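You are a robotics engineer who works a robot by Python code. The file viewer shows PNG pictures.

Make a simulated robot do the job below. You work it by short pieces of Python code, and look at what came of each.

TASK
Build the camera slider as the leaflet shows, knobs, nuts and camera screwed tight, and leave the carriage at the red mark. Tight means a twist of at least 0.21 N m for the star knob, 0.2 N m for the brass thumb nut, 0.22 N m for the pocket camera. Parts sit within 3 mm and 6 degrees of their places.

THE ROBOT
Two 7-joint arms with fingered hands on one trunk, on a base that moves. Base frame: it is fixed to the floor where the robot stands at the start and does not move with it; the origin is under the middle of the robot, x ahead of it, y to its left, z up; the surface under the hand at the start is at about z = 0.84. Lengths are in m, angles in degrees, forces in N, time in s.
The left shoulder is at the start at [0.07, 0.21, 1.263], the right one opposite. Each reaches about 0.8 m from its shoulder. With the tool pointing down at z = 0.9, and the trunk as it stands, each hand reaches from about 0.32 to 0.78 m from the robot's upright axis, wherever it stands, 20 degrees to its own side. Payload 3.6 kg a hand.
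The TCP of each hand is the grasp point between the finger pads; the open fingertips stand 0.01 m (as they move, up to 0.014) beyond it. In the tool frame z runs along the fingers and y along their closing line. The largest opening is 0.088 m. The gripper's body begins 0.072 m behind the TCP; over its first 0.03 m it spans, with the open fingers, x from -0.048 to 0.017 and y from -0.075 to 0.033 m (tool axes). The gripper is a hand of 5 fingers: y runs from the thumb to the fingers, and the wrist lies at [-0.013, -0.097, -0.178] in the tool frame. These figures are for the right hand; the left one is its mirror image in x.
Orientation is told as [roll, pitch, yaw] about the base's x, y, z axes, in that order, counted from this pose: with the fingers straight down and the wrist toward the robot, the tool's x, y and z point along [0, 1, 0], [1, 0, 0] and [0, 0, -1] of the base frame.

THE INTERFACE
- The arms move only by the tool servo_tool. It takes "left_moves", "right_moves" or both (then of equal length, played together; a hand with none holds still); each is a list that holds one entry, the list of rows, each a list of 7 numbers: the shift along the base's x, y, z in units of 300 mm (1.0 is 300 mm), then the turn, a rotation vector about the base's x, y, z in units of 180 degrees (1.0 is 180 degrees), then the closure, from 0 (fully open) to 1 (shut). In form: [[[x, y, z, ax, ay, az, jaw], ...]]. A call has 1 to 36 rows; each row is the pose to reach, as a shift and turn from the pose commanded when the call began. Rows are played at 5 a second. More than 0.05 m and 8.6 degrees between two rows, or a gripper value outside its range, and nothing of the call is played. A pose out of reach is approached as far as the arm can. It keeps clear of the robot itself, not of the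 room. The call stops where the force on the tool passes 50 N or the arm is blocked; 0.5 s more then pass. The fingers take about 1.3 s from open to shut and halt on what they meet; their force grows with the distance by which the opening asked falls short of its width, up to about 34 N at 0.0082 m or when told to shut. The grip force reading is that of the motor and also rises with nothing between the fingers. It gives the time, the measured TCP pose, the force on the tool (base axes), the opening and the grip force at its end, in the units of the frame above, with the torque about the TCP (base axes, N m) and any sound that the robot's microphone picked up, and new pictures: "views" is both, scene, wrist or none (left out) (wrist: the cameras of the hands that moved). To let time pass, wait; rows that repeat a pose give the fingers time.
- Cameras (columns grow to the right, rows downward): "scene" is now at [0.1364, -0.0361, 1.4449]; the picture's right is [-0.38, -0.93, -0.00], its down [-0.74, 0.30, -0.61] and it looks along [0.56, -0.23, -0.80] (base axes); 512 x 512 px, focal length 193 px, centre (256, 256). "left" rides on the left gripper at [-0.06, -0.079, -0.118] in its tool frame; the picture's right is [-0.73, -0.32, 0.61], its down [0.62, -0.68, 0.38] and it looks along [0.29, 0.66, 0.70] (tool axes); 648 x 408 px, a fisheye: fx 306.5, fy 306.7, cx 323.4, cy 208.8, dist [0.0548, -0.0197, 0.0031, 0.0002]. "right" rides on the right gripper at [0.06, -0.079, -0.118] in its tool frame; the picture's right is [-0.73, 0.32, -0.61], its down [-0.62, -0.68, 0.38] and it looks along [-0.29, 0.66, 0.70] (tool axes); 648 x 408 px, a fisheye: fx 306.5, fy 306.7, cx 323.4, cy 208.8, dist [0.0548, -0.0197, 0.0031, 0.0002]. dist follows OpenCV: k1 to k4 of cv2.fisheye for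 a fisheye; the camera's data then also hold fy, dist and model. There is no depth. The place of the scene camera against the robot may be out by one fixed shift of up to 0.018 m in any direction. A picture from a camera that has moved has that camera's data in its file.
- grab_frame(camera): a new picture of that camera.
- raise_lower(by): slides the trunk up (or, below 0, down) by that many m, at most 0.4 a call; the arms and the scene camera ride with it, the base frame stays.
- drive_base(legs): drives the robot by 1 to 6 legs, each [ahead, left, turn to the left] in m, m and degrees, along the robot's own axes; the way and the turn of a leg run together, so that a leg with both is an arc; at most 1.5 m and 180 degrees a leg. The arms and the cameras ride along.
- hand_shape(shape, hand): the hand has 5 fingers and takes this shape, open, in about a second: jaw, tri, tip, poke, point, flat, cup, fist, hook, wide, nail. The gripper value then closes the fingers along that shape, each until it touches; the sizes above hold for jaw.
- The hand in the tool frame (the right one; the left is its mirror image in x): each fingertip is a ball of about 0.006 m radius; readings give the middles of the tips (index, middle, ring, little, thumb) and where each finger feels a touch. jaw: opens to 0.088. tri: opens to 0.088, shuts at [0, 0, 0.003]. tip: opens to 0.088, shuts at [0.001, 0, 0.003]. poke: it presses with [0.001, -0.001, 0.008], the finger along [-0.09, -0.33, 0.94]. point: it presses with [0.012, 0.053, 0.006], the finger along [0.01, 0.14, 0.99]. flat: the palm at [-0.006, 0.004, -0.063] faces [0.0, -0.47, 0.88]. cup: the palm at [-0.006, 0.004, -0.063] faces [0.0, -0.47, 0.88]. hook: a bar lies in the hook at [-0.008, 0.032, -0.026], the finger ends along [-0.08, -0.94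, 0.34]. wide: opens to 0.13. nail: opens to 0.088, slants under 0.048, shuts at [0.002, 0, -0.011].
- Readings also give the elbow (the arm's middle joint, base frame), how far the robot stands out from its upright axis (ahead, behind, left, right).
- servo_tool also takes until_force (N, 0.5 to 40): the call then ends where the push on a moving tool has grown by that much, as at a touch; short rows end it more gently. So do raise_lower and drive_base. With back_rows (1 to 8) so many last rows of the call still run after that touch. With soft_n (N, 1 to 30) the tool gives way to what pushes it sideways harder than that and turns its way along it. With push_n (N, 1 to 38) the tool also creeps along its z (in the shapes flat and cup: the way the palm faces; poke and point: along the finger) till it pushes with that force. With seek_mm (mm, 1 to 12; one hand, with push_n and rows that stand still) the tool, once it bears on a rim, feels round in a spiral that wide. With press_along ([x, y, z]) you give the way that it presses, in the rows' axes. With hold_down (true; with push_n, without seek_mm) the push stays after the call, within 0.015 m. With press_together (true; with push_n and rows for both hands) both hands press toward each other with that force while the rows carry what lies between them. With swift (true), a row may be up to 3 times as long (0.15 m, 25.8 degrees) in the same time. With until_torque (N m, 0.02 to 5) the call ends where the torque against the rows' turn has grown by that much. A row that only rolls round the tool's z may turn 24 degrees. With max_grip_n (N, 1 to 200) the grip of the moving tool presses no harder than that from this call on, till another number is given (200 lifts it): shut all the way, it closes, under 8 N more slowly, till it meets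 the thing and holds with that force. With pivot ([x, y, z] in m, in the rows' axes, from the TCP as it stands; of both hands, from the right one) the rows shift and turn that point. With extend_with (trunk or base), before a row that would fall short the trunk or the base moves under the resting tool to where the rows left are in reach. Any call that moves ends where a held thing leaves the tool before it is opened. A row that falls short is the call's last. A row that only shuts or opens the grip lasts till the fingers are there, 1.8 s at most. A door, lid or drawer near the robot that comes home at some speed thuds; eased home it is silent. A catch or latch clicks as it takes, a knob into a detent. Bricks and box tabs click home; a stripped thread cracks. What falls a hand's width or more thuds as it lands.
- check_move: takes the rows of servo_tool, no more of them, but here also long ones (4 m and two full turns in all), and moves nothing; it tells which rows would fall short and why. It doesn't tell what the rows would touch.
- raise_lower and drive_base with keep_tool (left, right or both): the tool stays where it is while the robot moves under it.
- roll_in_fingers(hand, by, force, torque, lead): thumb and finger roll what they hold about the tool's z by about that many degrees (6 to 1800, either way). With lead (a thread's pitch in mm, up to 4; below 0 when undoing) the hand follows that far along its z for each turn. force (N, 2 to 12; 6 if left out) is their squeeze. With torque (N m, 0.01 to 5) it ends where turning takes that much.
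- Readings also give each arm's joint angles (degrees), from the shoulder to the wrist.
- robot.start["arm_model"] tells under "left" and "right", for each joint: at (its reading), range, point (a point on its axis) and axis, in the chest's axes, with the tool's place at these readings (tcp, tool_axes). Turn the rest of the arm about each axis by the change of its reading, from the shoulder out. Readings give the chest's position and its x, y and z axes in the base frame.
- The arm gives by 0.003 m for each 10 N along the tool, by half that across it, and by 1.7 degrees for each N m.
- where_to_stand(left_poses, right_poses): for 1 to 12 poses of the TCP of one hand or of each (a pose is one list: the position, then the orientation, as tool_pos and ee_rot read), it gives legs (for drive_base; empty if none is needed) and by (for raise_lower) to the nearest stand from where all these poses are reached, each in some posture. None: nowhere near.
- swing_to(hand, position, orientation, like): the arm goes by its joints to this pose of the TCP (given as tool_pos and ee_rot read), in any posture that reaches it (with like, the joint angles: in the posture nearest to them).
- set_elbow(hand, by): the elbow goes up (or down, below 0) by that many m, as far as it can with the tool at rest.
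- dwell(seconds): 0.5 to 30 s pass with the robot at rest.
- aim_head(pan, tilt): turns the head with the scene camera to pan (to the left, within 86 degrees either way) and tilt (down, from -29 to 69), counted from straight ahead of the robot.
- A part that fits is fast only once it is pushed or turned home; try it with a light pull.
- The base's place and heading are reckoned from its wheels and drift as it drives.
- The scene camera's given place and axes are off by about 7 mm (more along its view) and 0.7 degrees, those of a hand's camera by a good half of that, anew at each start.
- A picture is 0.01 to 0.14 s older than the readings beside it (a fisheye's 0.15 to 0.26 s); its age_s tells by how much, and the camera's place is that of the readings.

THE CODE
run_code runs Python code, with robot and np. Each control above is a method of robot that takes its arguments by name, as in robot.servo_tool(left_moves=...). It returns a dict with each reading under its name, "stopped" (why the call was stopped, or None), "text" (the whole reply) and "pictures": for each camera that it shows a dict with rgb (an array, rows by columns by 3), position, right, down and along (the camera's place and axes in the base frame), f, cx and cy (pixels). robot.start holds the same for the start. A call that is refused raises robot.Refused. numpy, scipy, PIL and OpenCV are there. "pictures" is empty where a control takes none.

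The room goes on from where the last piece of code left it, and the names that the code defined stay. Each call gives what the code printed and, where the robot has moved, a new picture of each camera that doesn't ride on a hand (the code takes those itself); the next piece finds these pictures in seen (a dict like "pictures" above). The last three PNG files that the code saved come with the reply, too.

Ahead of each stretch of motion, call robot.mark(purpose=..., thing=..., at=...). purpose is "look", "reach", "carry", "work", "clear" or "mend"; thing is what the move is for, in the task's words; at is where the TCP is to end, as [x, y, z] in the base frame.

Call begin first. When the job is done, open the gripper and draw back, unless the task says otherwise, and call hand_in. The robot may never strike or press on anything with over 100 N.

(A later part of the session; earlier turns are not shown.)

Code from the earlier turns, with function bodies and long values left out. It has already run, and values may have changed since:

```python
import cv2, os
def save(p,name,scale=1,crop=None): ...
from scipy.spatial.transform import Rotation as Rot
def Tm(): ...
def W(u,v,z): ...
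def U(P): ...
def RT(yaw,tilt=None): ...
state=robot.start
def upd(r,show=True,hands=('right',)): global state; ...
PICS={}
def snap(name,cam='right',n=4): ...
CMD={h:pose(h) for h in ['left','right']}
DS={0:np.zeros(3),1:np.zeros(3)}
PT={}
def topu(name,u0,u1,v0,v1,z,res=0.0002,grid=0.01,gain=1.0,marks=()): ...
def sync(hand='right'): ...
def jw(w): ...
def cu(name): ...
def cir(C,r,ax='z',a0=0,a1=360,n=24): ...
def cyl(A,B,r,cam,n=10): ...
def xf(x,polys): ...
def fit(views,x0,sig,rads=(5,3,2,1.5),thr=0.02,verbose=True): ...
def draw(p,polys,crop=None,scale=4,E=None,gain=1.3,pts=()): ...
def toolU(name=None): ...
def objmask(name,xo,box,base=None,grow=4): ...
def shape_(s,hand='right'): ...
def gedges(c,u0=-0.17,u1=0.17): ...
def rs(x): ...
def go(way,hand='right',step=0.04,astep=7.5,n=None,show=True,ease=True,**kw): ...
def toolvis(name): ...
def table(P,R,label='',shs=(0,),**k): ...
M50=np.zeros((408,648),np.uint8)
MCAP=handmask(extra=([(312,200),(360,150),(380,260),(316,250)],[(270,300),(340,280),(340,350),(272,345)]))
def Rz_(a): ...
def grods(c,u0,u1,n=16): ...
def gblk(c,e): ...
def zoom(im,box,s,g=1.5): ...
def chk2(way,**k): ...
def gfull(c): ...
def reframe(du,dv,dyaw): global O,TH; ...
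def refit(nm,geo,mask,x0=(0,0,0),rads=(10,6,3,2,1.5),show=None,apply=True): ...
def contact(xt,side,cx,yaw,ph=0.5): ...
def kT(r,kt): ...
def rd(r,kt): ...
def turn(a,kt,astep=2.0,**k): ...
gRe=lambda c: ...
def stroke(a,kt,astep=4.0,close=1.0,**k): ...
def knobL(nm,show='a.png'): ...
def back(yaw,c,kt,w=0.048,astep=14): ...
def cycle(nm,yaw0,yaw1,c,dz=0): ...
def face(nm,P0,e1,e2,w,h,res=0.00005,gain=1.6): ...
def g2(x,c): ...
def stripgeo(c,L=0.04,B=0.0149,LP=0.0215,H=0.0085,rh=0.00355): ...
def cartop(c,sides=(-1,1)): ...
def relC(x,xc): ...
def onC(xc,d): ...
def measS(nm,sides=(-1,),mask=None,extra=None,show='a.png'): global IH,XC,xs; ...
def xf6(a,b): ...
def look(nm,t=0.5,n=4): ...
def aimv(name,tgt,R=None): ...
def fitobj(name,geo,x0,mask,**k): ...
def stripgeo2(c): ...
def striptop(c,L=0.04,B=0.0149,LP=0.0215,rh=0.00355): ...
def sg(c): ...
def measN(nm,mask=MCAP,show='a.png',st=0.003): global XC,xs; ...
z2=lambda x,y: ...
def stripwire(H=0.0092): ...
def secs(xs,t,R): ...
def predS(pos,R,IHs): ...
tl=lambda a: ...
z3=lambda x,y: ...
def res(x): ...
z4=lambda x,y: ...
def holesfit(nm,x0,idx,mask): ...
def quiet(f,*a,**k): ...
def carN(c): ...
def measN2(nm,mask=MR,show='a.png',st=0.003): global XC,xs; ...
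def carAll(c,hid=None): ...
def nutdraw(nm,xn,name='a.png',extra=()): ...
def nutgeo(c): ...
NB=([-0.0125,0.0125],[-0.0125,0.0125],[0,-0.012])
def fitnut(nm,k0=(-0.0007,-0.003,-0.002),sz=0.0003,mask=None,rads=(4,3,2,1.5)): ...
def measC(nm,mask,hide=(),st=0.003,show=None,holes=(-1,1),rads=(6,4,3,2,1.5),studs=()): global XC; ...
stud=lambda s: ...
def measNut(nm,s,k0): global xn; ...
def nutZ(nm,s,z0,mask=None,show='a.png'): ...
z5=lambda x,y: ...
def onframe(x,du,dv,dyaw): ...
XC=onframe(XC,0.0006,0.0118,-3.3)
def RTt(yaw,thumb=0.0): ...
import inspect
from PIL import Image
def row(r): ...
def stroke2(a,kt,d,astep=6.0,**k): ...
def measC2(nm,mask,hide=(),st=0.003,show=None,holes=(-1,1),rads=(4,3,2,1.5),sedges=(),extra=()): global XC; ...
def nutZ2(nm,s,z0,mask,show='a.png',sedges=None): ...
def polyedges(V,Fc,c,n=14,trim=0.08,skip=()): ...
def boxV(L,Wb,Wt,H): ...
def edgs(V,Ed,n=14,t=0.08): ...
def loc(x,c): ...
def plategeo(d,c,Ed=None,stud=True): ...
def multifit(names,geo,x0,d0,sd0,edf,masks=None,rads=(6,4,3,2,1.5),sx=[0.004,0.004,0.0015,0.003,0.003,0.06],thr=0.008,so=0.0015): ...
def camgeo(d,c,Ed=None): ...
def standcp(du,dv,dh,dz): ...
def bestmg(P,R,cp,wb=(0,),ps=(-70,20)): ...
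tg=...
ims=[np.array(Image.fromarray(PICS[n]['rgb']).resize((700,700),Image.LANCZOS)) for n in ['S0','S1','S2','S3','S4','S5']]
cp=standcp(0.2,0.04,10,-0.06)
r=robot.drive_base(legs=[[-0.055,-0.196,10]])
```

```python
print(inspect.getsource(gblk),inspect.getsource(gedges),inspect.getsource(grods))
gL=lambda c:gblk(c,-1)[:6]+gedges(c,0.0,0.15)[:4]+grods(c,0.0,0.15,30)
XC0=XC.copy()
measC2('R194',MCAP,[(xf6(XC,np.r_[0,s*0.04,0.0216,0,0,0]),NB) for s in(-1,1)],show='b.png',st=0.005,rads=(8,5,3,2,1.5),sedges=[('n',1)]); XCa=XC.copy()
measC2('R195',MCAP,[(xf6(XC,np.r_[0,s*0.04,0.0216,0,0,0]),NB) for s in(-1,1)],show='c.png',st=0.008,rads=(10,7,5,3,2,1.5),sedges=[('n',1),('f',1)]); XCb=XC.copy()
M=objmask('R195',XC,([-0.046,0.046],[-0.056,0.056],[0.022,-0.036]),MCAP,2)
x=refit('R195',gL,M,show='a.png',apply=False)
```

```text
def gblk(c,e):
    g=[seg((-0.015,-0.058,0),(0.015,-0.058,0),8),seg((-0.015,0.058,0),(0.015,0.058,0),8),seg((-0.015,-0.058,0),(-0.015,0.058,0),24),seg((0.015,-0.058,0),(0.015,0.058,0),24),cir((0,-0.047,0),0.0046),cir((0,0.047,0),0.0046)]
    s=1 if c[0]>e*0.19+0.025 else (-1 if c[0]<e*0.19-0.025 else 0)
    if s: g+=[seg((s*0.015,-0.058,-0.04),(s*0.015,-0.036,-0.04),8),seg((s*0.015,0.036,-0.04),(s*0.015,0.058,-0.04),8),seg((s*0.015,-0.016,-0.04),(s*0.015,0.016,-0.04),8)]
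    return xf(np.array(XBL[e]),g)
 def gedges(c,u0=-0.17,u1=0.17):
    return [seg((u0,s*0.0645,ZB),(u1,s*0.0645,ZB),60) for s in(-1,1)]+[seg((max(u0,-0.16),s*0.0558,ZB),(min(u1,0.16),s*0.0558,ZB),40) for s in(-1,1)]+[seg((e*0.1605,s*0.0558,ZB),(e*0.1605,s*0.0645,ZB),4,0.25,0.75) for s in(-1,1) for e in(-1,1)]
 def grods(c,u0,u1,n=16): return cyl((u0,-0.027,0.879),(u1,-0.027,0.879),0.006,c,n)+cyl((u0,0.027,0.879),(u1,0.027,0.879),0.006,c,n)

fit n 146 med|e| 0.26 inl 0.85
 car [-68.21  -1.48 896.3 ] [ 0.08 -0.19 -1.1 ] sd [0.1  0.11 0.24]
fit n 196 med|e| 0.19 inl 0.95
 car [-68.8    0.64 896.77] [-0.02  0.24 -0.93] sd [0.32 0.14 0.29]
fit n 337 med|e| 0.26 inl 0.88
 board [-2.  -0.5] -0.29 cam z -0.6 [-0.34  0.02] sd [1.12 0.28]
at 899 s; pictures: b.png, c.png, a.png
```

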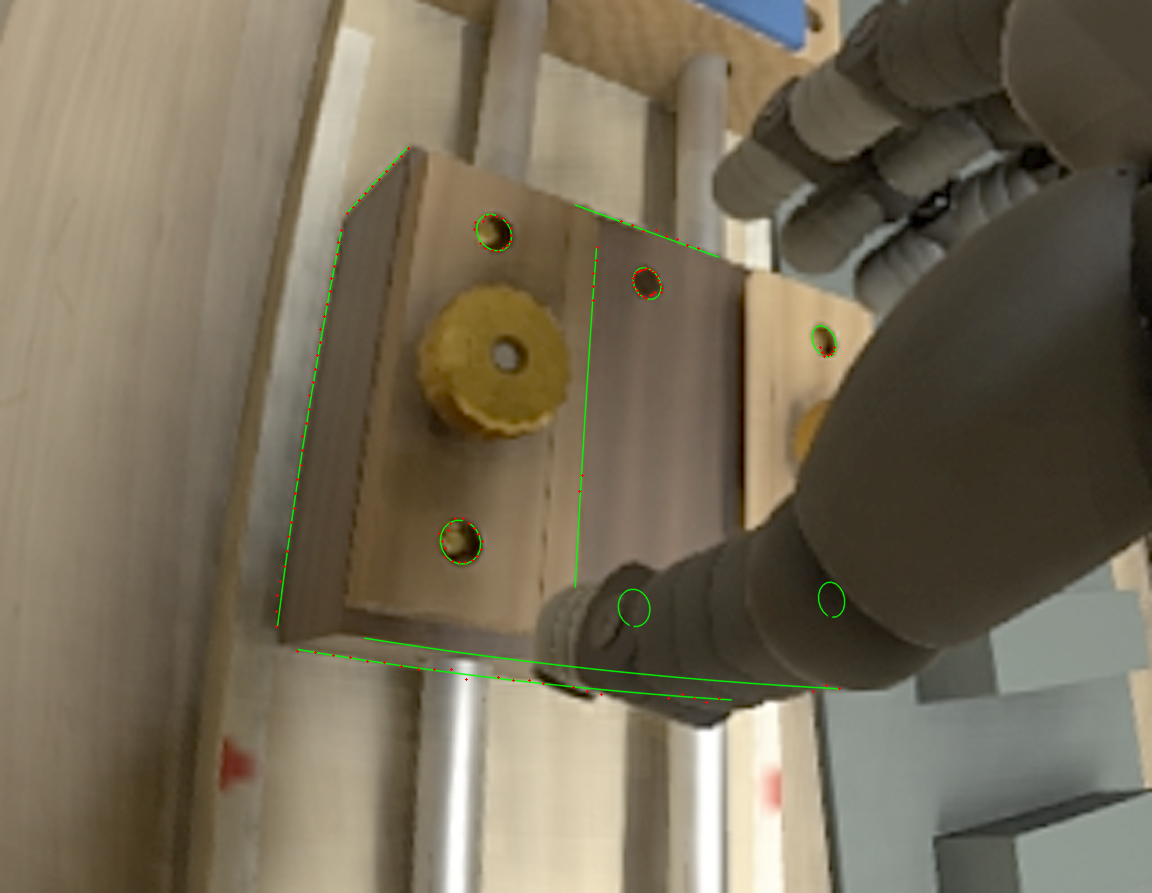

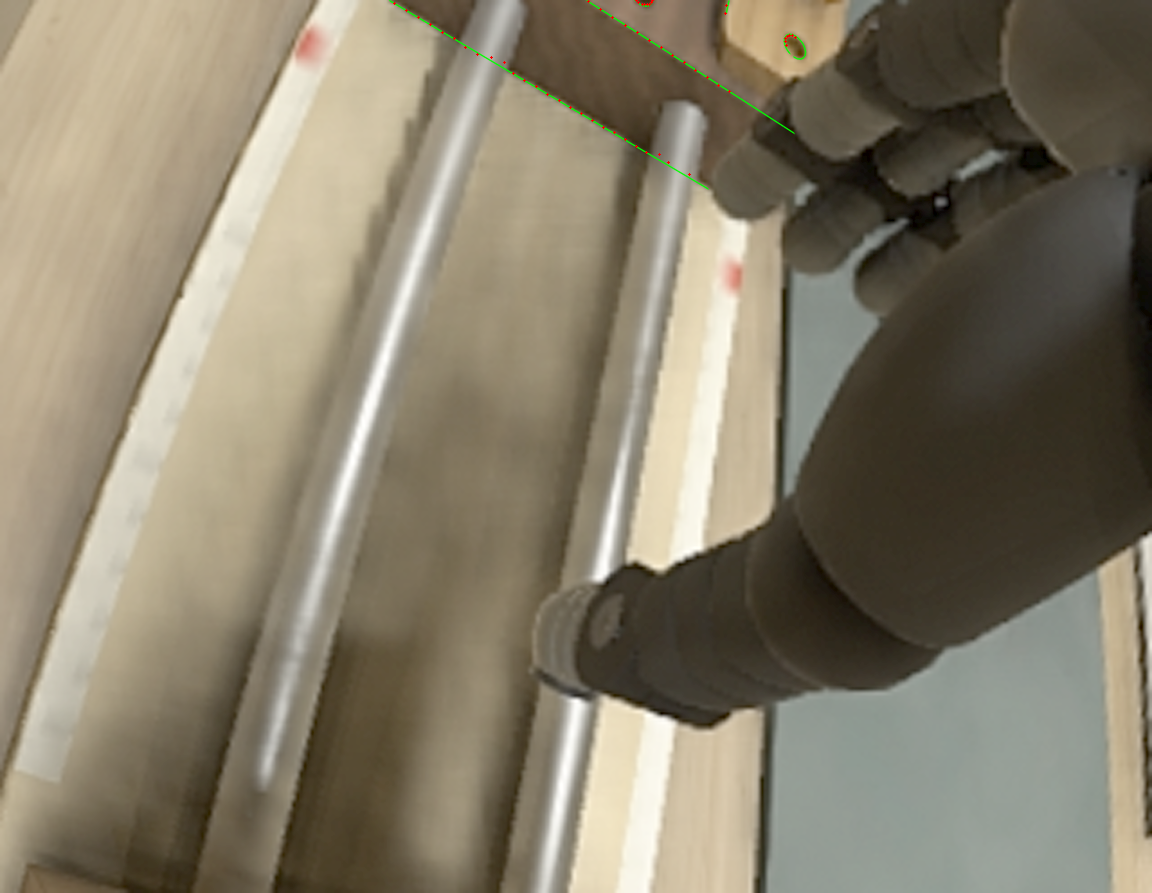

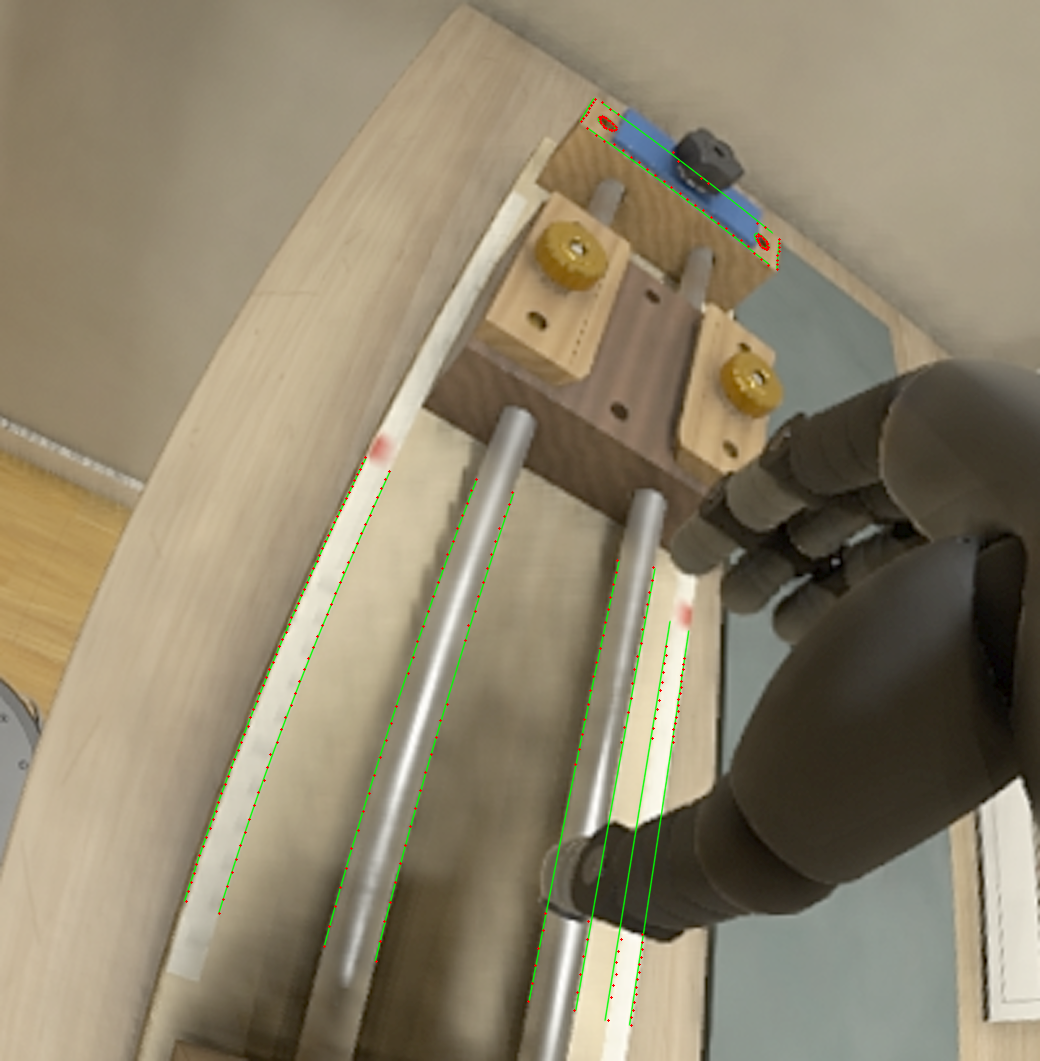

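```python
q=U(PT['pin1']); Rg=RTt(45,1.5); hov=W(q[0]-0.001,q[1]+0.002,0.904)
for y in (30,45,60): table(W(q[0],q[1],0.88),RT(y),'yaw %d'%y)
shape_('tri')
way=[(W(0.2,0.08,0.975),RTt(66,1.5),0.2),(hov+Tm()@[-0.04,-0.03,0.03],RTt(48,1.5),jw(0.04)),(hov,Rg,jw(0.028),0.025)]
chk2(way,step=0.045)
```

```text
yaw 30
   sh0 N psi -130..25 best 0 mg 47 [-18.  75. -30.  97.  14. -18.  68.] [0.63 0.03 1.27]
   sh0 N psi 120..130 best 130 mg 8 [  75.    8.  139.   97.  -29.  -71. -136.] [0.28 0.14 1.26]
   sh0 F psi -130..-60 best -85 mg 21 [ -16.   16.   33.   97. -141.   58.  151.] [ 0.5  -0.12  1.08]
   sh0 F psi -35..-5 best -20 mg 20 [ -29.   61.   -5.   97. -144.   25. -150.] [ 0.63 -0.02  1.22]
   sh0 F psi 20..25 best 25 mg 11 [  72.   79. -135.   97.  153.   21.  -53.] [0.59 0.09 1.32]
   sh0 F psi 120..130 best 130 mg 8 [ 75.   8. 139.  97. 151.  71.  44.] [0.28 0.14 1.26]
yaw 45
   sh0 N psi -110..25 best 5 mg 52 [ -7.  79. -42.  92.  49.  -6.  25.] [0.62 0.04 1.28]
   sh0 N psi 120..130 best 125 mg 6 [  77.   14.  141.   92.  -41.  -73. -147.] [0.3  0.15 1.27]
   sh0 F psi -110..-15 best -65 mg 29 [ -21.   31.   23.   92. -122.   52.  143.] [ 0.56 -0.09  1.11]
   sh0 F psi 5..5 best 5 mg 17 [  -7.   79.  -42.   92. -131.    6. -155.] [0.62 0.04 1.28]
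   sh0 F psi 15..25 best 20 mg 34 [  54.   81. -113.   92.  123.    7.  -39.] [0.6  0.08 1.31]
   sh0 F psi 120..130 best 125 mg 6 [ 77.  14. 141.  92. 139.  73.  33.] [0.3  0.15 1.27]
yaw 60
   sh0 N psi -95..10 best -5 mg 50 [-16.  73. -24.  86. 114. -19. -58.] [0.63 0.03 1.26]
   sh0 N psi 25..30 best 25 mg 17 [  68.   79. -130.   86. -143.  -12. -141.] [0.59 0.09 1.31]
   sh0 N psi 120..130 best 125 mg 5 [  76.   17.  140.   86.  -52.  -76. -153.] [0.32 0.15 1.27]
   sh0 F psi -95..30 best 5 mg 58 [ -1.  78. -47.  86. -45.  13. 108.] [0.62 0.05 1.28]
   sh0 F psi 120..130 best 125 mg 5 [ 76.  17. 140.  86. 128.  76.  27.] [0.32 0.15 1.27]
t 899.8 stopped: None
  right uvz [ 0.085  -0.004   0.9582] rot [-0.2 -1.6 76.8] F(uvz) [ 0.6  0.1 -0.3] T [0.03 0.01 0.  ] w 0.0821 gf 0.0 q [7.4, 33.0, -51.4, 126.1, 13.9, -65.7, 19.6]
[[0.0085, 0.0497, 0.0023], [-0.0062, 0.0488, 0.0038], [-0.0211, -0.0055, -0.0442], [-0.03, -0.0088, -0.0458], [0.0005, -0.0497, 0.0008]]
13 every row is in reach
at 900 s; pictures: scene
```

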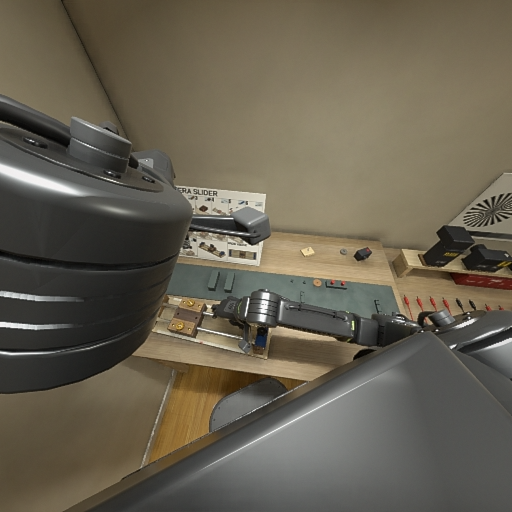

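```python
r=go(way,step=0.045); print(r['right_fingertips'])
look('R196')
t,R=toolvis('R196'); print(R.T@(q-t))
p=cu('R196'); save(draw(p,[cir(U(PT['pin1']),0.0056),cir(U(PT['pin2']),0.0056),cir(U(PT['cork']),0.0165)],crop=(120,140,440,408),scale=3.8,gain=1.2),'a.png')
```

```text
t 903.8 stopped: None
  right uvz [0.422  0.2525 0.9045] rot [ 0.3 -1.5 45.4] F(uvz) [ 0.2 -0.   0.5] T [-0.06 -0.02 -0.04] w 0.0293 gf 0.1 q [-17.0, 82.6, -32.6, 96.7, 35.3, -5.1, 40.4]
   right joints allow a turn about the tool's z of : [80.0, 0.0]
  err mm [-0.2  0.8  0.5] deg [-0.21  0.21  0.4 ] chest z 1.3601 elbow [0.6311 0.0421 1.299 ]
[[0.007, 0.021, 0.0027], [-0.0066, 0.0208, 0.0033], [-0.0205, -0.0065, -0.0465], [-0.0313, -0.0074, -0.0509], [0.0005, -0.0219, 0.0028]]
[ 0.0006 -0.0031  0.024 ]
at 904 s; pictures: scene, a.png
```

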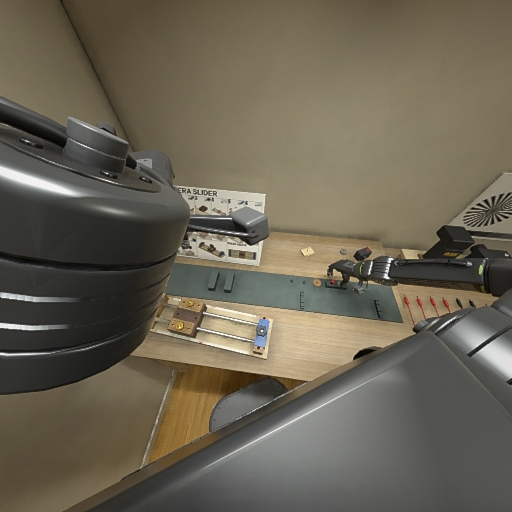

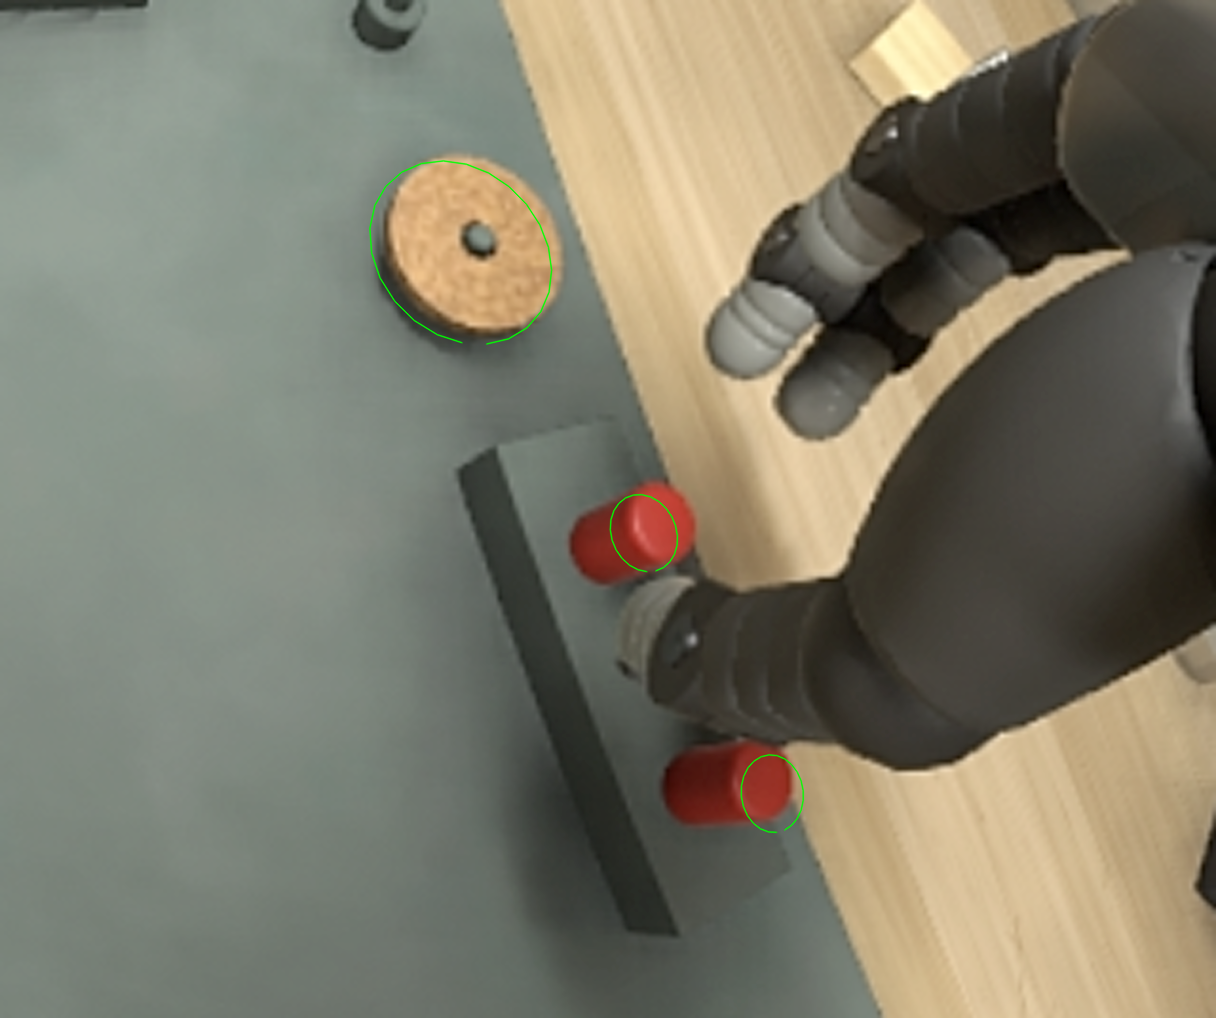

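```python
def redpic(nm):
    p=dict(PICS[nm]); a=p['rgb'].astype(float); rr=((a[...,0]-np.maximum(a[...,1],a[...,2]))/(a[...,0]+8)-0.25)/0.4
    p['rgb']=np.repeat((np.clip(rr,0,1)**2*255).astype(np.uint8)[...,None],3,2); PICS[nm+'r']=p; return nm+'r'
def pingeo(d,c,Ed=None):
    r_,H=d[:2]; G=cyl((0,0,-0.002),(0,0,-H+0.002),r_,c,10); a0=np.arctan2(c[1],c[0]); f=0.0003
    a=a0+np.pi+np.linspace(-1.35,1.35,16); G.append(np.stack([(r_-f)*np.cos(a),(r_-f)*np.sin(a),0*a-f],1))
    a=a0+np.linspace(-1.35,1.35,16); G.append(np.stack([(r_-f)*np.cos(a),(r_-f)*np.sin(a),0*a-H+f],1))
    return G
ims=[]
for k in('pin1','pin2'):
    x,DPN,im=multifit([redpic(n) for n in['R196','R101','R102']],pingeo,np.r_[U(PT[k]),0,0,0],np.array([0.0056,0.018]),[0.0005,0.002],lambda d,c:None,masks=[M50*0]*3,sx=[0.003,0.003,0.002,0.08,0.08,0.001],thr=0.05,so=0.001,rads=(8,6,4,3,2,1.5)); ims.append(im)
    if k=='pin1': XN1=x
save(np.vstack(ims),'a.png')
```

```text
fit n 156 med|e| 0.15 inl 0.98
pose [422.9 253.7 881.4] [-0.2  0.4  0. ] dims [ 5.62 18.34] sd [0.09 0.56]
fit n 156 med|e| 0.12 inl 1.00
pose [462.4 257.8 880.6] [-0.9 -0.2 -0. ] dims [ 5.68 18.02] sd [0.09 0.58]
at 904 s; pictures: a.png
```

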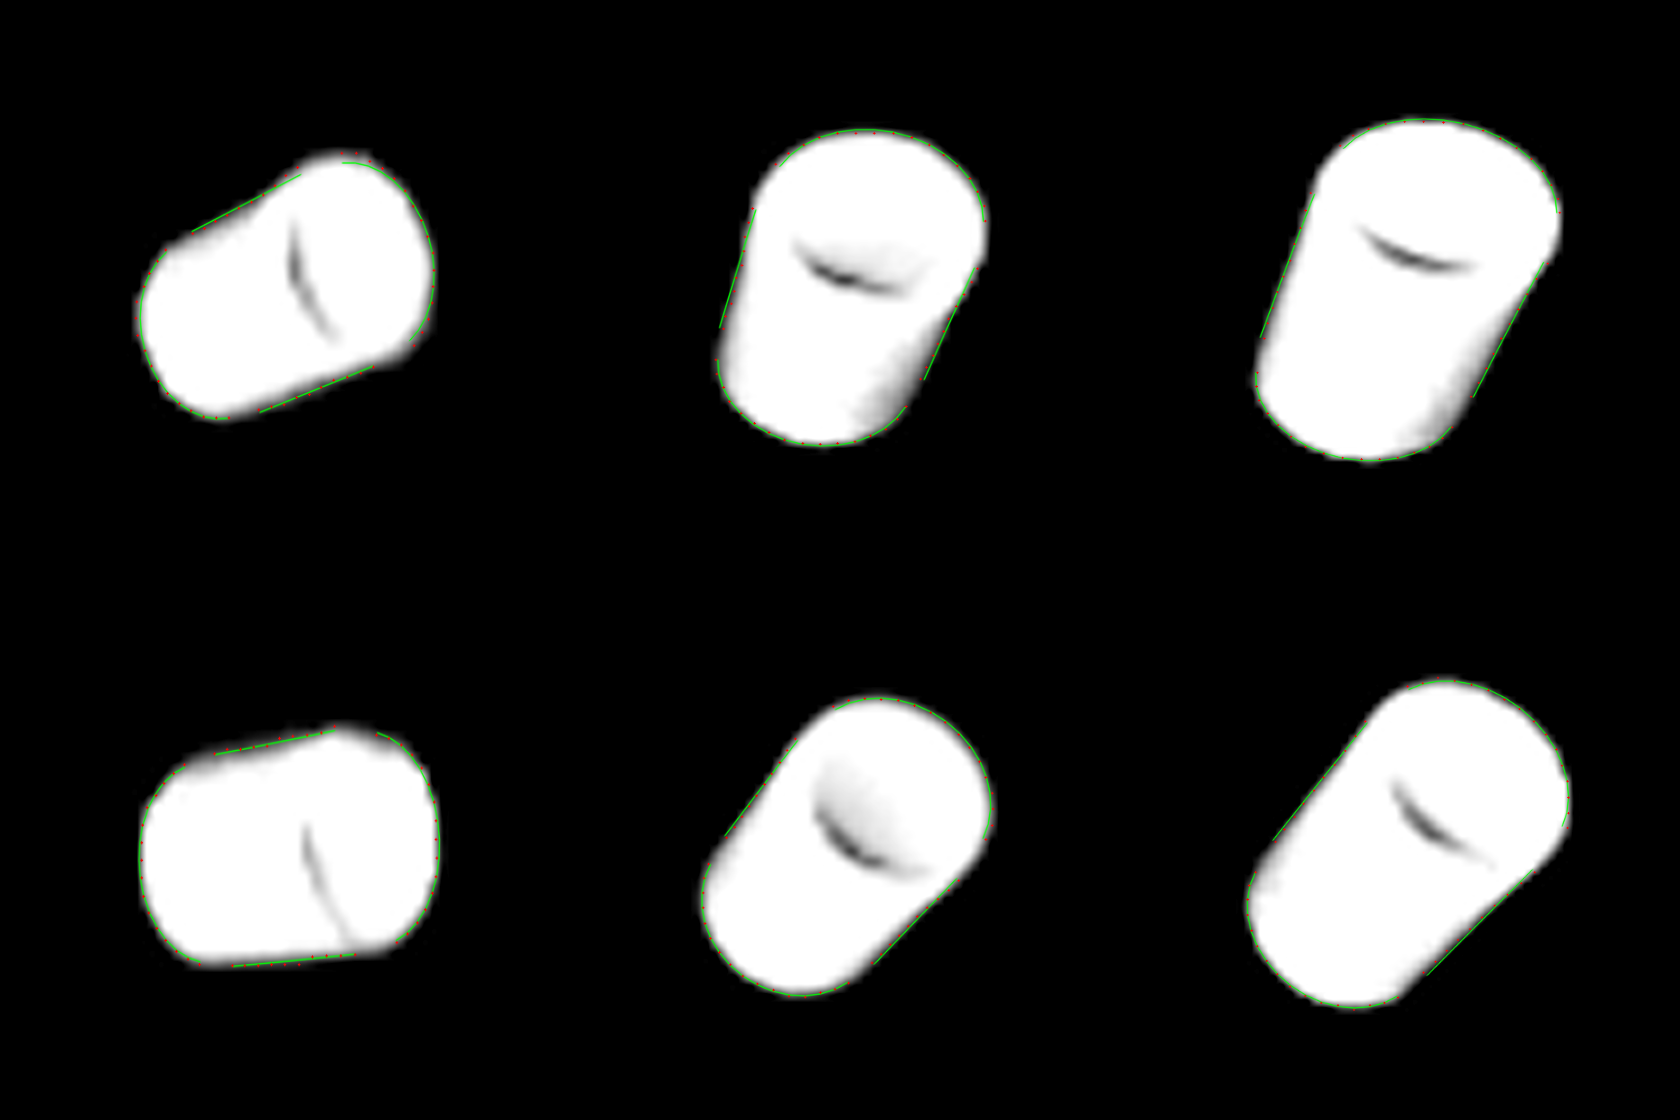

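```python
DPN=np.array([0.00565,0.0182])
def fitpin(nm,x0,sig=[0.003,0.003,0.001,0.003,0.003,0.001],mask=None,rads=(6,4,3,2,1.5),show='a.png',extra=()):
    rp=redpic(nm); x=fitobj(rp,lambda c:pingeo(DPN,c),x0,M50*0 if mask is None else mask,sig=sig,rads=rads,thr=0.05); t,R=toolvis(nm)
    print(' pin in tool',(R.T@(x[:3]-t)*1000).round(2))
    if show:
        p=cu(nm); G=xf(x,pingeo(DPN,loc(x,p['position']))+[cir((0,0,0),0.0056)])+list(extra); cr=(265,225,365,325)
        save(np.hstack([draw(p,G,crop=cr,scale=7),draw(p,[],crop=cr,scale=7)]),show)
    return x
x=fitpin('R196',np.r_[XN1[:3],0,0,0],show=None)
t,R=toolvis('R196'); kp=np.array([0.0003,-0.0012,-0.004]); pc,Rc=aimv('R196',x[:3]-R@kp)
r=go([(pc+[0,0,0.012],Rc,None,0.015),(pc,Rc,jw(0.022),0.008)])
look('R197'); t,R=toolvis('R197'); x=fitpin('R197',np.r_[t+R@kp,0,0,0],sig=[0.002,0.002,0.0007,0.003,0.003,0.001]); print(state['right_fingertips'])
```

```text
fit n 52 med|e| 0.14 inl 0.94
 obj mm [422.32 253.48 882.18] deg [-0.03  0.01  0.  ] sd [0.09 0.47 0.66] [0.17 0.17 0.06]
 pin in tool [-1.45  0.2  23.59]
t 905.9 stopped: None
  right uvz [0.4244 0.255  0.8774] rot [ 0.1 -1.3 44.9] F(uvz) [1.3 0.4 0.1] T [ 0.02  0.03 -0.02] w 0.0218 gf 0.1 q [-7.0, 78.2, -42.9, 91.3, 38.6, -4.0, 35.0]
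   right joints allow a turn about the tool's z of : [0.0, 0.0]
  err mm [2.5 0.6 1. ] deg [-0.21 -0.07 -0.11] chest z 1.3601 elbow [0.6247 0.0459 1.2758]
fit n 52 med|e| 0.17 inl 0.96
 obj mm [422.27 253.68 880.76] deg [-0.  0.  0.] sd [0.09 0.38 0.46] [0.17 0.17 0.06]
 pin in tool [ 1.31  0.11 -4.02]
[[0.0068, 0.0171, 0.0048], [-0.0072, 0.0171, 0.0031], [-0.0214, -0.0063, -0.0473], [-0.0307, -0.0068, -0.0519], [-0.0002, -0.0184, 0.0028]]
at 906 s; pictures: scene, a.png
```

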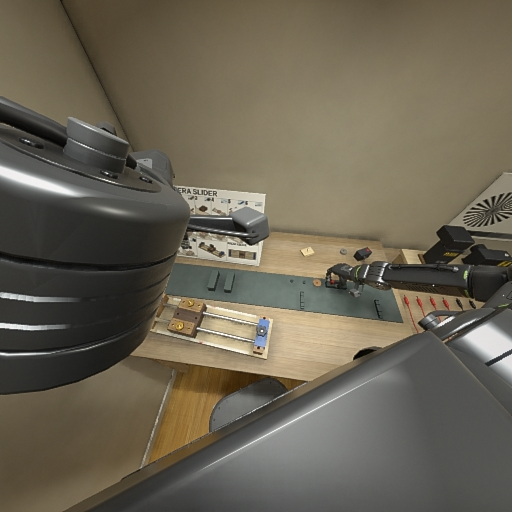

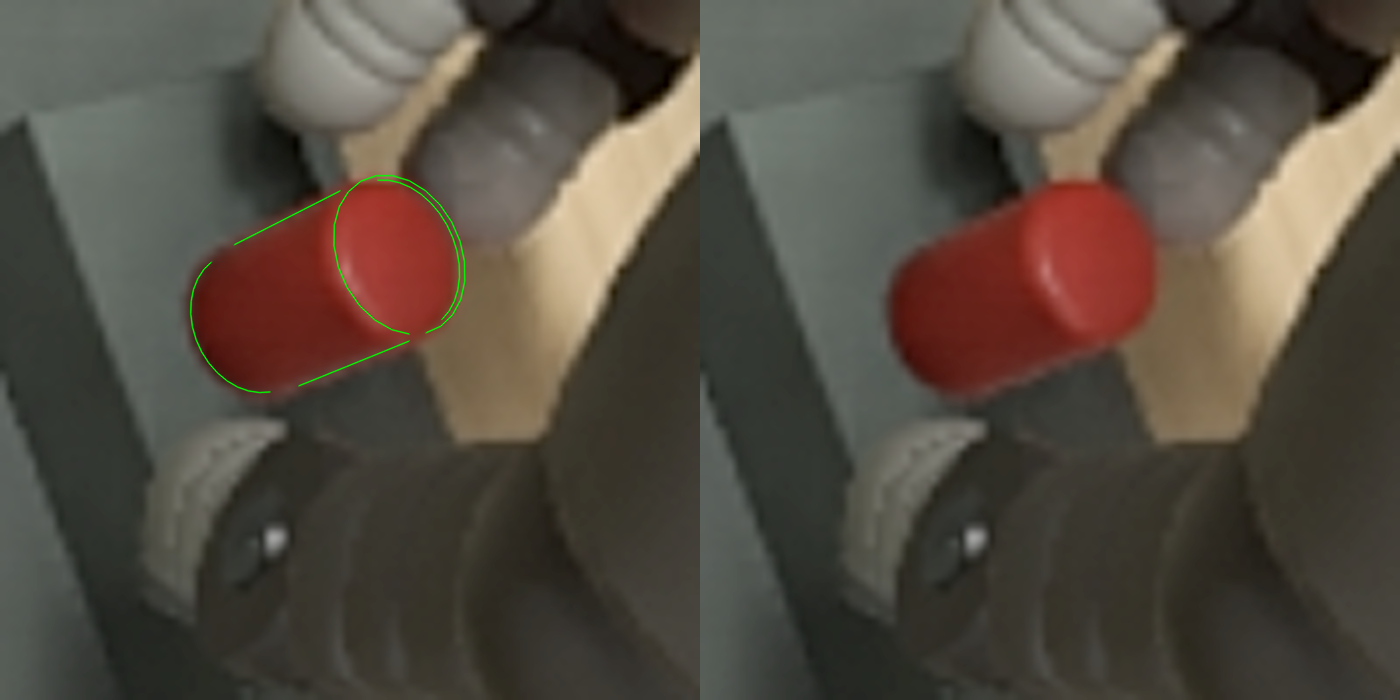

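```python
p,R=CMD['right']; p1=p+R@np.array([0.0012,0.0011,0])
r=go([(p1,R,None),(p1,R,1.0)],max_grip_n=5,show=False,ease=False); print(r['right_grip_width'],r['right_finger_force'],r.get('right_touch'),r['right_ft_force'],r['right_fingertips'])
assert r['right_finger_force']>3
robot.mark(purpose='carry',thing='red pin',at=[float(x) for x in W(*onC(XC,[-0.033,0,0.014]))])
r=go([(p1+[0,0,0.022],R,None,0.004)],until_force=5)
look('R198'); t,R=toolvis('R198')
p=cu('R198'); save(draw(p,[],crop=(255,225,365,335),scale=9),'a.png')
```

```text
0.0032 5.0 [[0.0038, 0.0034, 0.0036], [-0.0056, 0.005, 0.0027], None, None, [-0.0014, -0.0051, 0.0015]] [0.1, 0.6, 0.3] [[0.0075, 0.0047, 0.0046], [-0.0085, 0.0078, 0.0029], [-0.0211, -0.0049, -0.0495], [-0.03, -0.006, -0.0562], [0.0005, -0.0106, 0.002]]
t 909.9 stopped: None
  right uvz [0.4215 0.2545 0.8993] rot [ 0.1 -1.3 44.9] F(uvz) [0.2 0.1 0. ] T [-0.02 -0.02  0.02] w 0.0039 gf 4.9 q [-13.3, 81.5, -35.9, 95.6, 36.6, -5.6, 38.8]
   right_touch : [[0.0037, 0.0032, 0.0033], [-0.0054, 0.0053, 0.0037], None, None, [-0.0002, -0.0052, 0.0021]]
   right joints allow a turn about the tool's z of : [80.0, 0.0]
  err mm [1.1 0.2 0.8] deg [-0.21 -0.07 -0.11] chest z 1.3601 elbow [0.6318 0.0503 1.2966]
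at 910 s; pictures: scene, a.png
```

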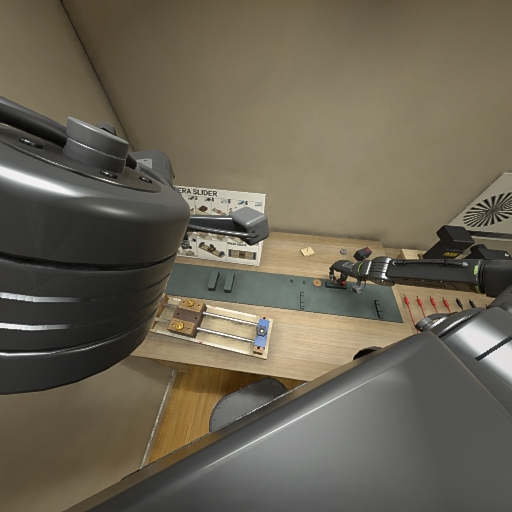

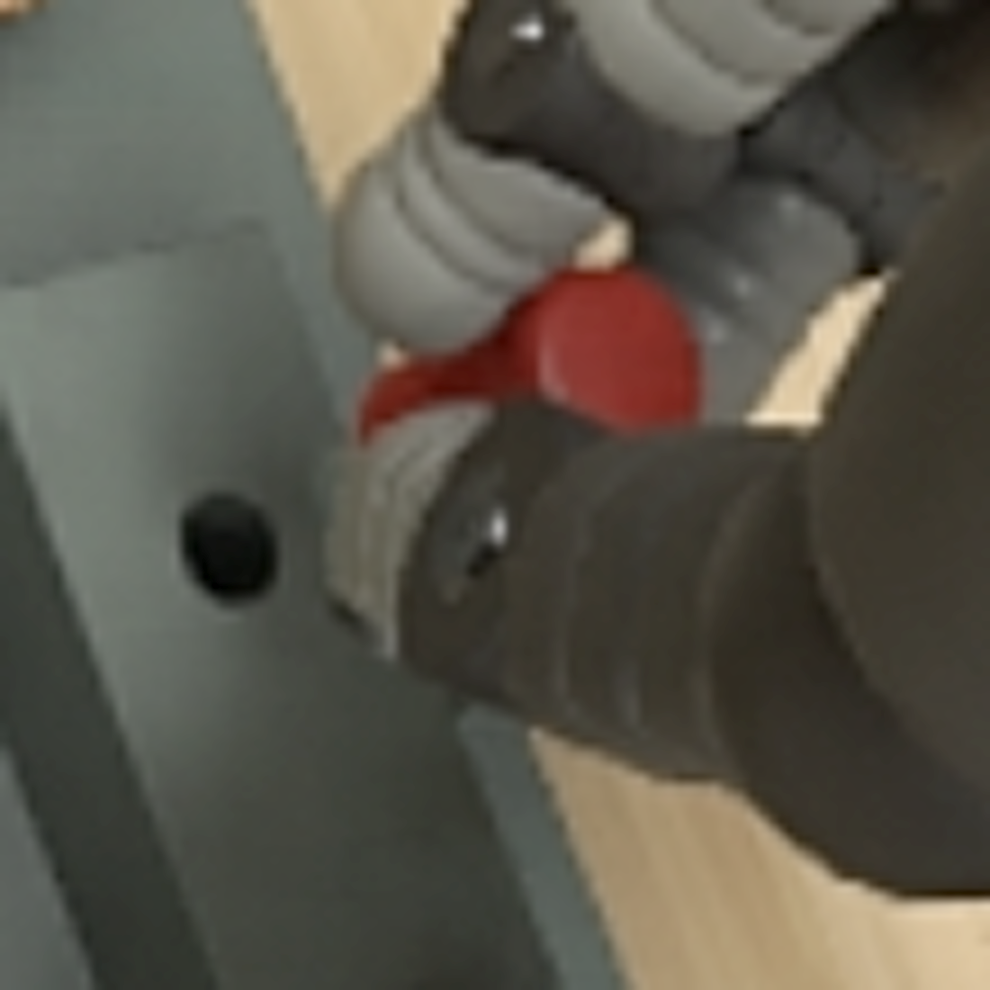

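```python
def fingermask(nm,grow=1):
    """grey (finger) pixels next to the pin: everything non-red that lies in the given polygons"""
    M=np.zeros((408,648),np.uint8)
    T=lambda L:(np.array(L)/9+[255,225]).round().astype(np.int32)
    cv2.fillPoly(M,[T([(335,600),(345,455),(420,405),(500,392),(570,400),(610,422),(720,418),(990,400),(990,900),(400,700)])],1)
    cv2.fillPoly(M,[T([(330,250),(380,345),(440,362),(500,335),(560,280),(620,200),(450,100)])],1)
    return cv2.dilate(M,np.ones((2*grow+1,2*grow+1),np.uint8))
MP=fingermask('R198')
def fitpin2(nm,x0,mask,show='a.png',extra=(),sz=0.0005,st=0.1):
    rp=redpic(nm); p=cu(nm); pr=cu(rp); c=loc(x0,p['position']); G=pingeo(DPN,c); a0=np.arctan2(c[1],c[0]); a=a0+np.linspace(-1.0,1.0,14)
    G2=[np.stack([0.0052*np.cos(a),0.0052*np.sin(a),0*a-0.0002],1)]
    x,sd,E=fit([(lambda x:pr,lambda x,c:xf(x,G),mask)],x0,[0.002,0.002,sz,st,st,0.001],rads=(4,3,2,1.5),thr=0.05); t,R=toolvis(nm)
    print(' pin',(x[:3]*1000).round(2),np.degrees(x[3:]).round(1),'sd',np.degrees(sd[3:5]).round(1),'in tool',(R.T@(x[:3]-t)*1000).round(2),'axis in tool',(R.T@Rot.from_rotvec(x[3:]).apply([0,0,-1])).round(3))
    if show:
        GG=xf(x,G+G2+cyl((0,0,-0.0182),(0,0,-0.028),0.0027,c,4)+[cir((0,0,-0.028),0.0027)])+list(extra); cr=(265,235,355,325)
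        save(np.hstack([draw(p,GG,crop=cr,scale=8,E=E[0]),draw(p,[],crop=cr,scale=8)]),show)
    return x
t,R=toolvis('R198'); xp=fitpin2('R198',np.r_[t+R@np.array([-0.001,-0.001,-0.004]),0,0,0],MP)
```

```text
fit n 18 med|e| 0.09 inl 1.00
 pin [422.47 254.9  902.44] [ 0.9 -1.8 -0. ] sd [1.8 1.6] in tool [-0.52 -0.7  -3.98] axis in tool [-0.037 -0.035  0.999]
at 910 s; pictures: a.png
```

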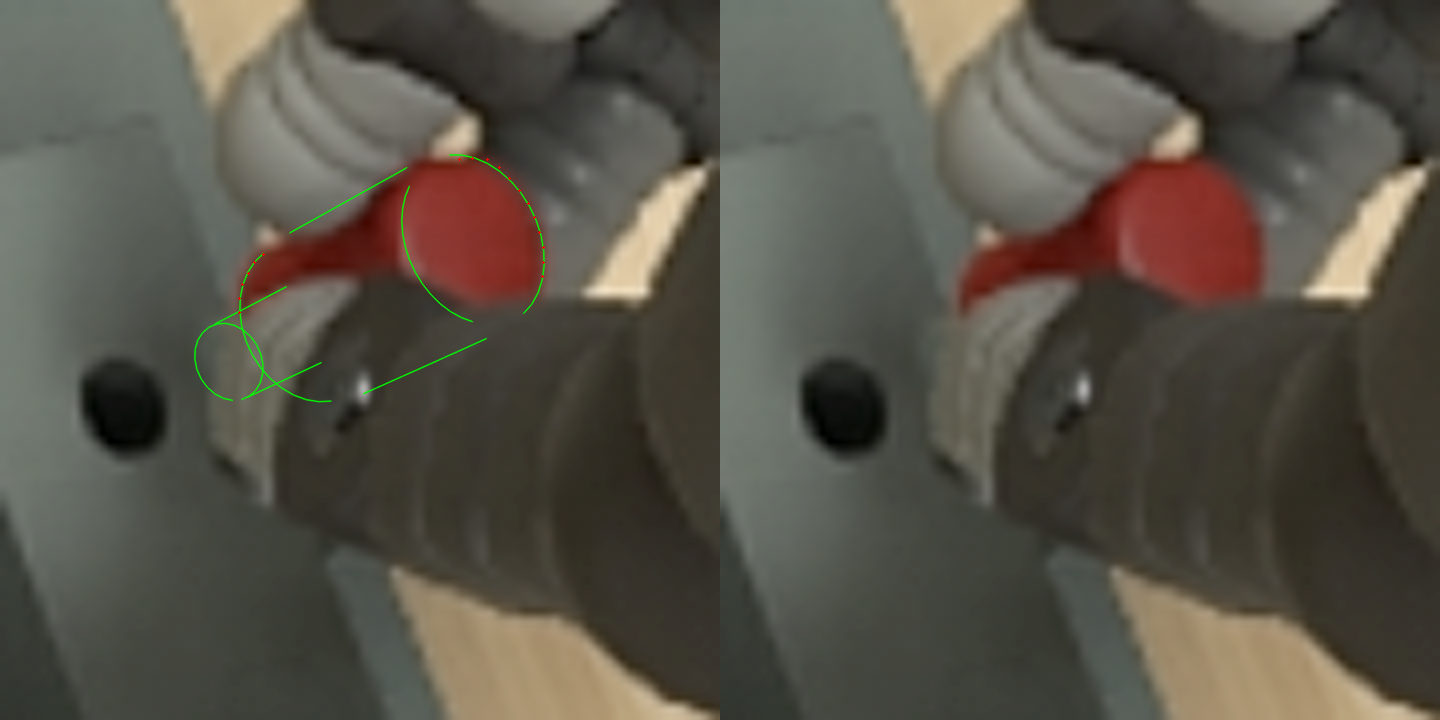

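```python
t,R=toolvis('R198'); kp=R.T@(xp[:3]-t); p,Rc=CMD['right']
Rn=Rz_(55)@Rc; tgp=onC(XC,[-0.033,0,0.0182+0.008+0.006]); pt=W(*tgp)-Rn@kp
table(pt,Rn,'pin place')
way=[(p+Tm()@[-0.03,-0.02,0.05],Rz_(5)@Rc,None),(W(0.1,0.07,0.975),Rz_(35)@Rc,None),(pt+Tm()@[0.015,0.005,0.03],Rn,None),(pt,Rn,None,0.015)]
rr=chk2(way,step=0.045)
if 'every row is in reach' in rr['text']:
    r=go(way,step=0.045); look('R199')
    NUTS=lambda:[(xf6(XC,np.r_[0,s*0.04,0.0216,0,0,0]),NB) for s in(-1,1)]
    Image.fromarray(PICS['R199']['rgb']).resize((1296,816),Image.LANCZOS).save('a.png')
```

```text
pin place
   sh0 N psi -75..75 best 15 mg 34 [ 55.  11. -92.  79.  50. -38.  12.] [0.27 0.09 1.18]
   sh0 F psi -60..-20 best -40 mg 14 [  24.   -2.  -45.   79. -150.   62.  157.] [ 0.28 -0.03  1.09]
   sh0 F psi 15..75 best 45 mg 28 [  73.    6. -118.   79. -129.   23. -144.] [0.23 0.11 1.26]
18 every row is in reach
t 915.7 stopped: None
  right uvz [-0.1022  0.0007  0.9251] rot [  0.1  -1.8 100. ] F(uvz) [0.3 0.  0.1] T [0.02 0.01 0.01] w 0.0046 gf 5.0 q [33.4, 6.1, -61.1, 80.3, 38.0, -54.2, -10.1]
   right_touch : [[0.0035, 0.0023, 0.0038], [-0.0051, 0.005, 0.0028], None, None, [-0.0006, -0.0058, 0.0019]]
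   right joints allow a turn about the tool's z of : [50.0, -70.0]
  err mm [0.3 0.1 0.1] deg [-0.15  0.28 -0.01] chest z 1.3604 elbow [0.2925 0.0204 1.1126]
at 916 s; pictures: scene, a.png
```

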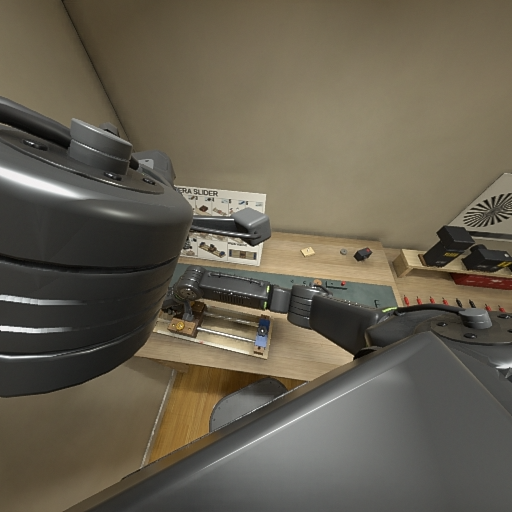

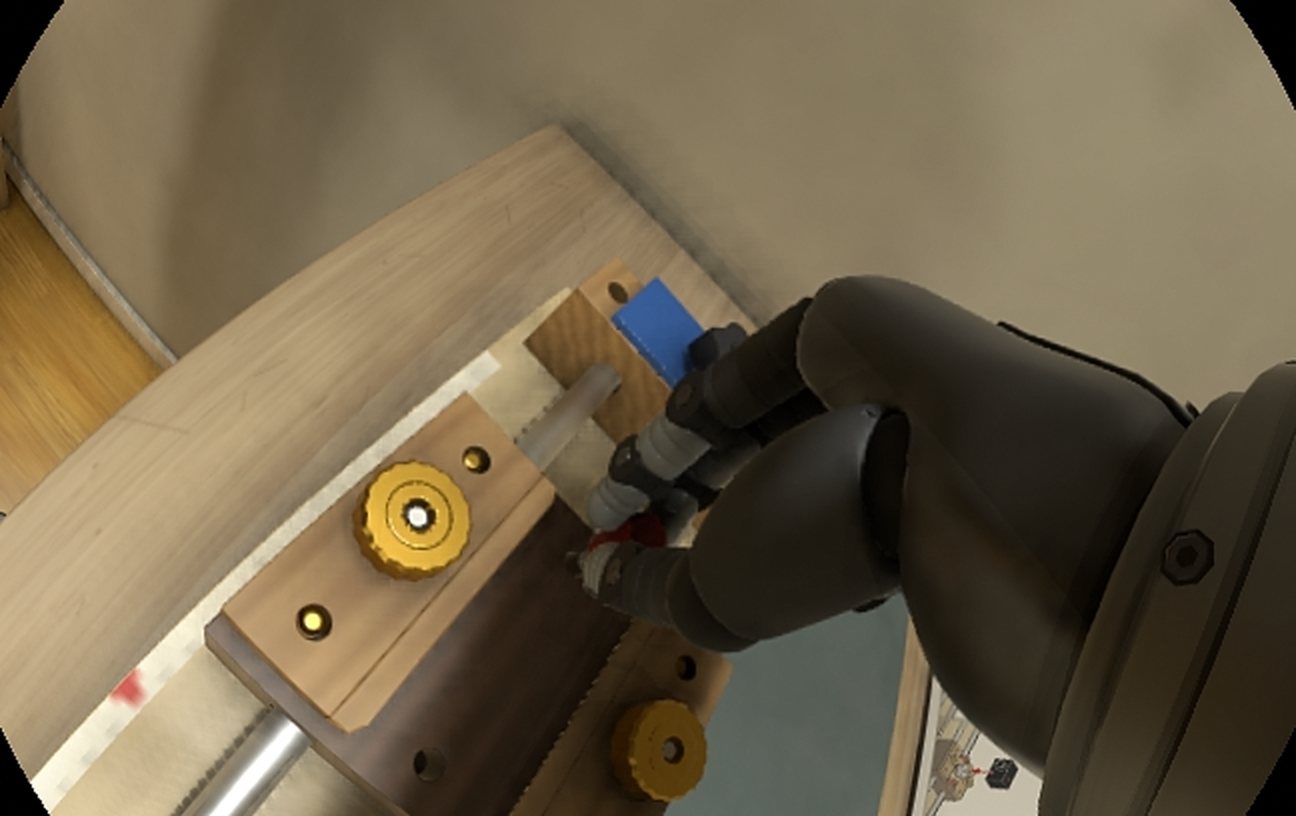

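```python
snap('R199',n=10)
def handmask(nm):
    M=np.zeros((408,648),np.uint8)
    cv2.fillPoly(M,[(np.array([(578,545),(585,490),(610,440),(665,380),(795,290),(880,265),(1296,350),(1296,816),(1030,816),(900,620),(740,660),(660,630),(578,595)])/2).astype(np.int32)],1); return M
MTRI=handmask(0)
measC2('R199',MTRI,NUTS(),show='b.png',st=0.004,rads=(8,5,3,2,1.5),sedges=[('n',0),('n',1),('n',2),('f',0)],holes=(1,))
t,R=toolvis('R199'); hole=lambda s:xf(XC,[cir((s*0.033,0,0),0.00345,n=40)])
xp=fitpin2('R199',np.r_[t+R@kp,0,0,0],MP,extra=hole(-1))
print('top',relC(xp,XC),'tip',relC(xf6(xp,np.r_[0,0,-0.026,0,0,0]),XC)[:3])
p=cu('R199'); save(zoom(p['rgb'],(265,235,355,325),11,g=2.2),'c.png')
```

```text
fit n 160 med|e| 0.17 inl 0.91
 car [-67.98  -0.82 896.25] [ 0.1   0.1  -1.19] sd [0.06 0.04 0.13]
fit n 16 med|e| 0.24 inl 1.00
 pin [-100.89    0.21  928.37] [ 1. -2.  0.] sd [1.4 2.8] in tool [-1.27 -1.59 -3.99] axis in tool [-0.013 -0.068  0.998]
top [-32.9733   0.4053  32.0595   0.9414  -2.0464   1.1876] tip [-32.0494   0.842    6.0795]
at 916 s; pictures: b.png, a.png, c.png
```

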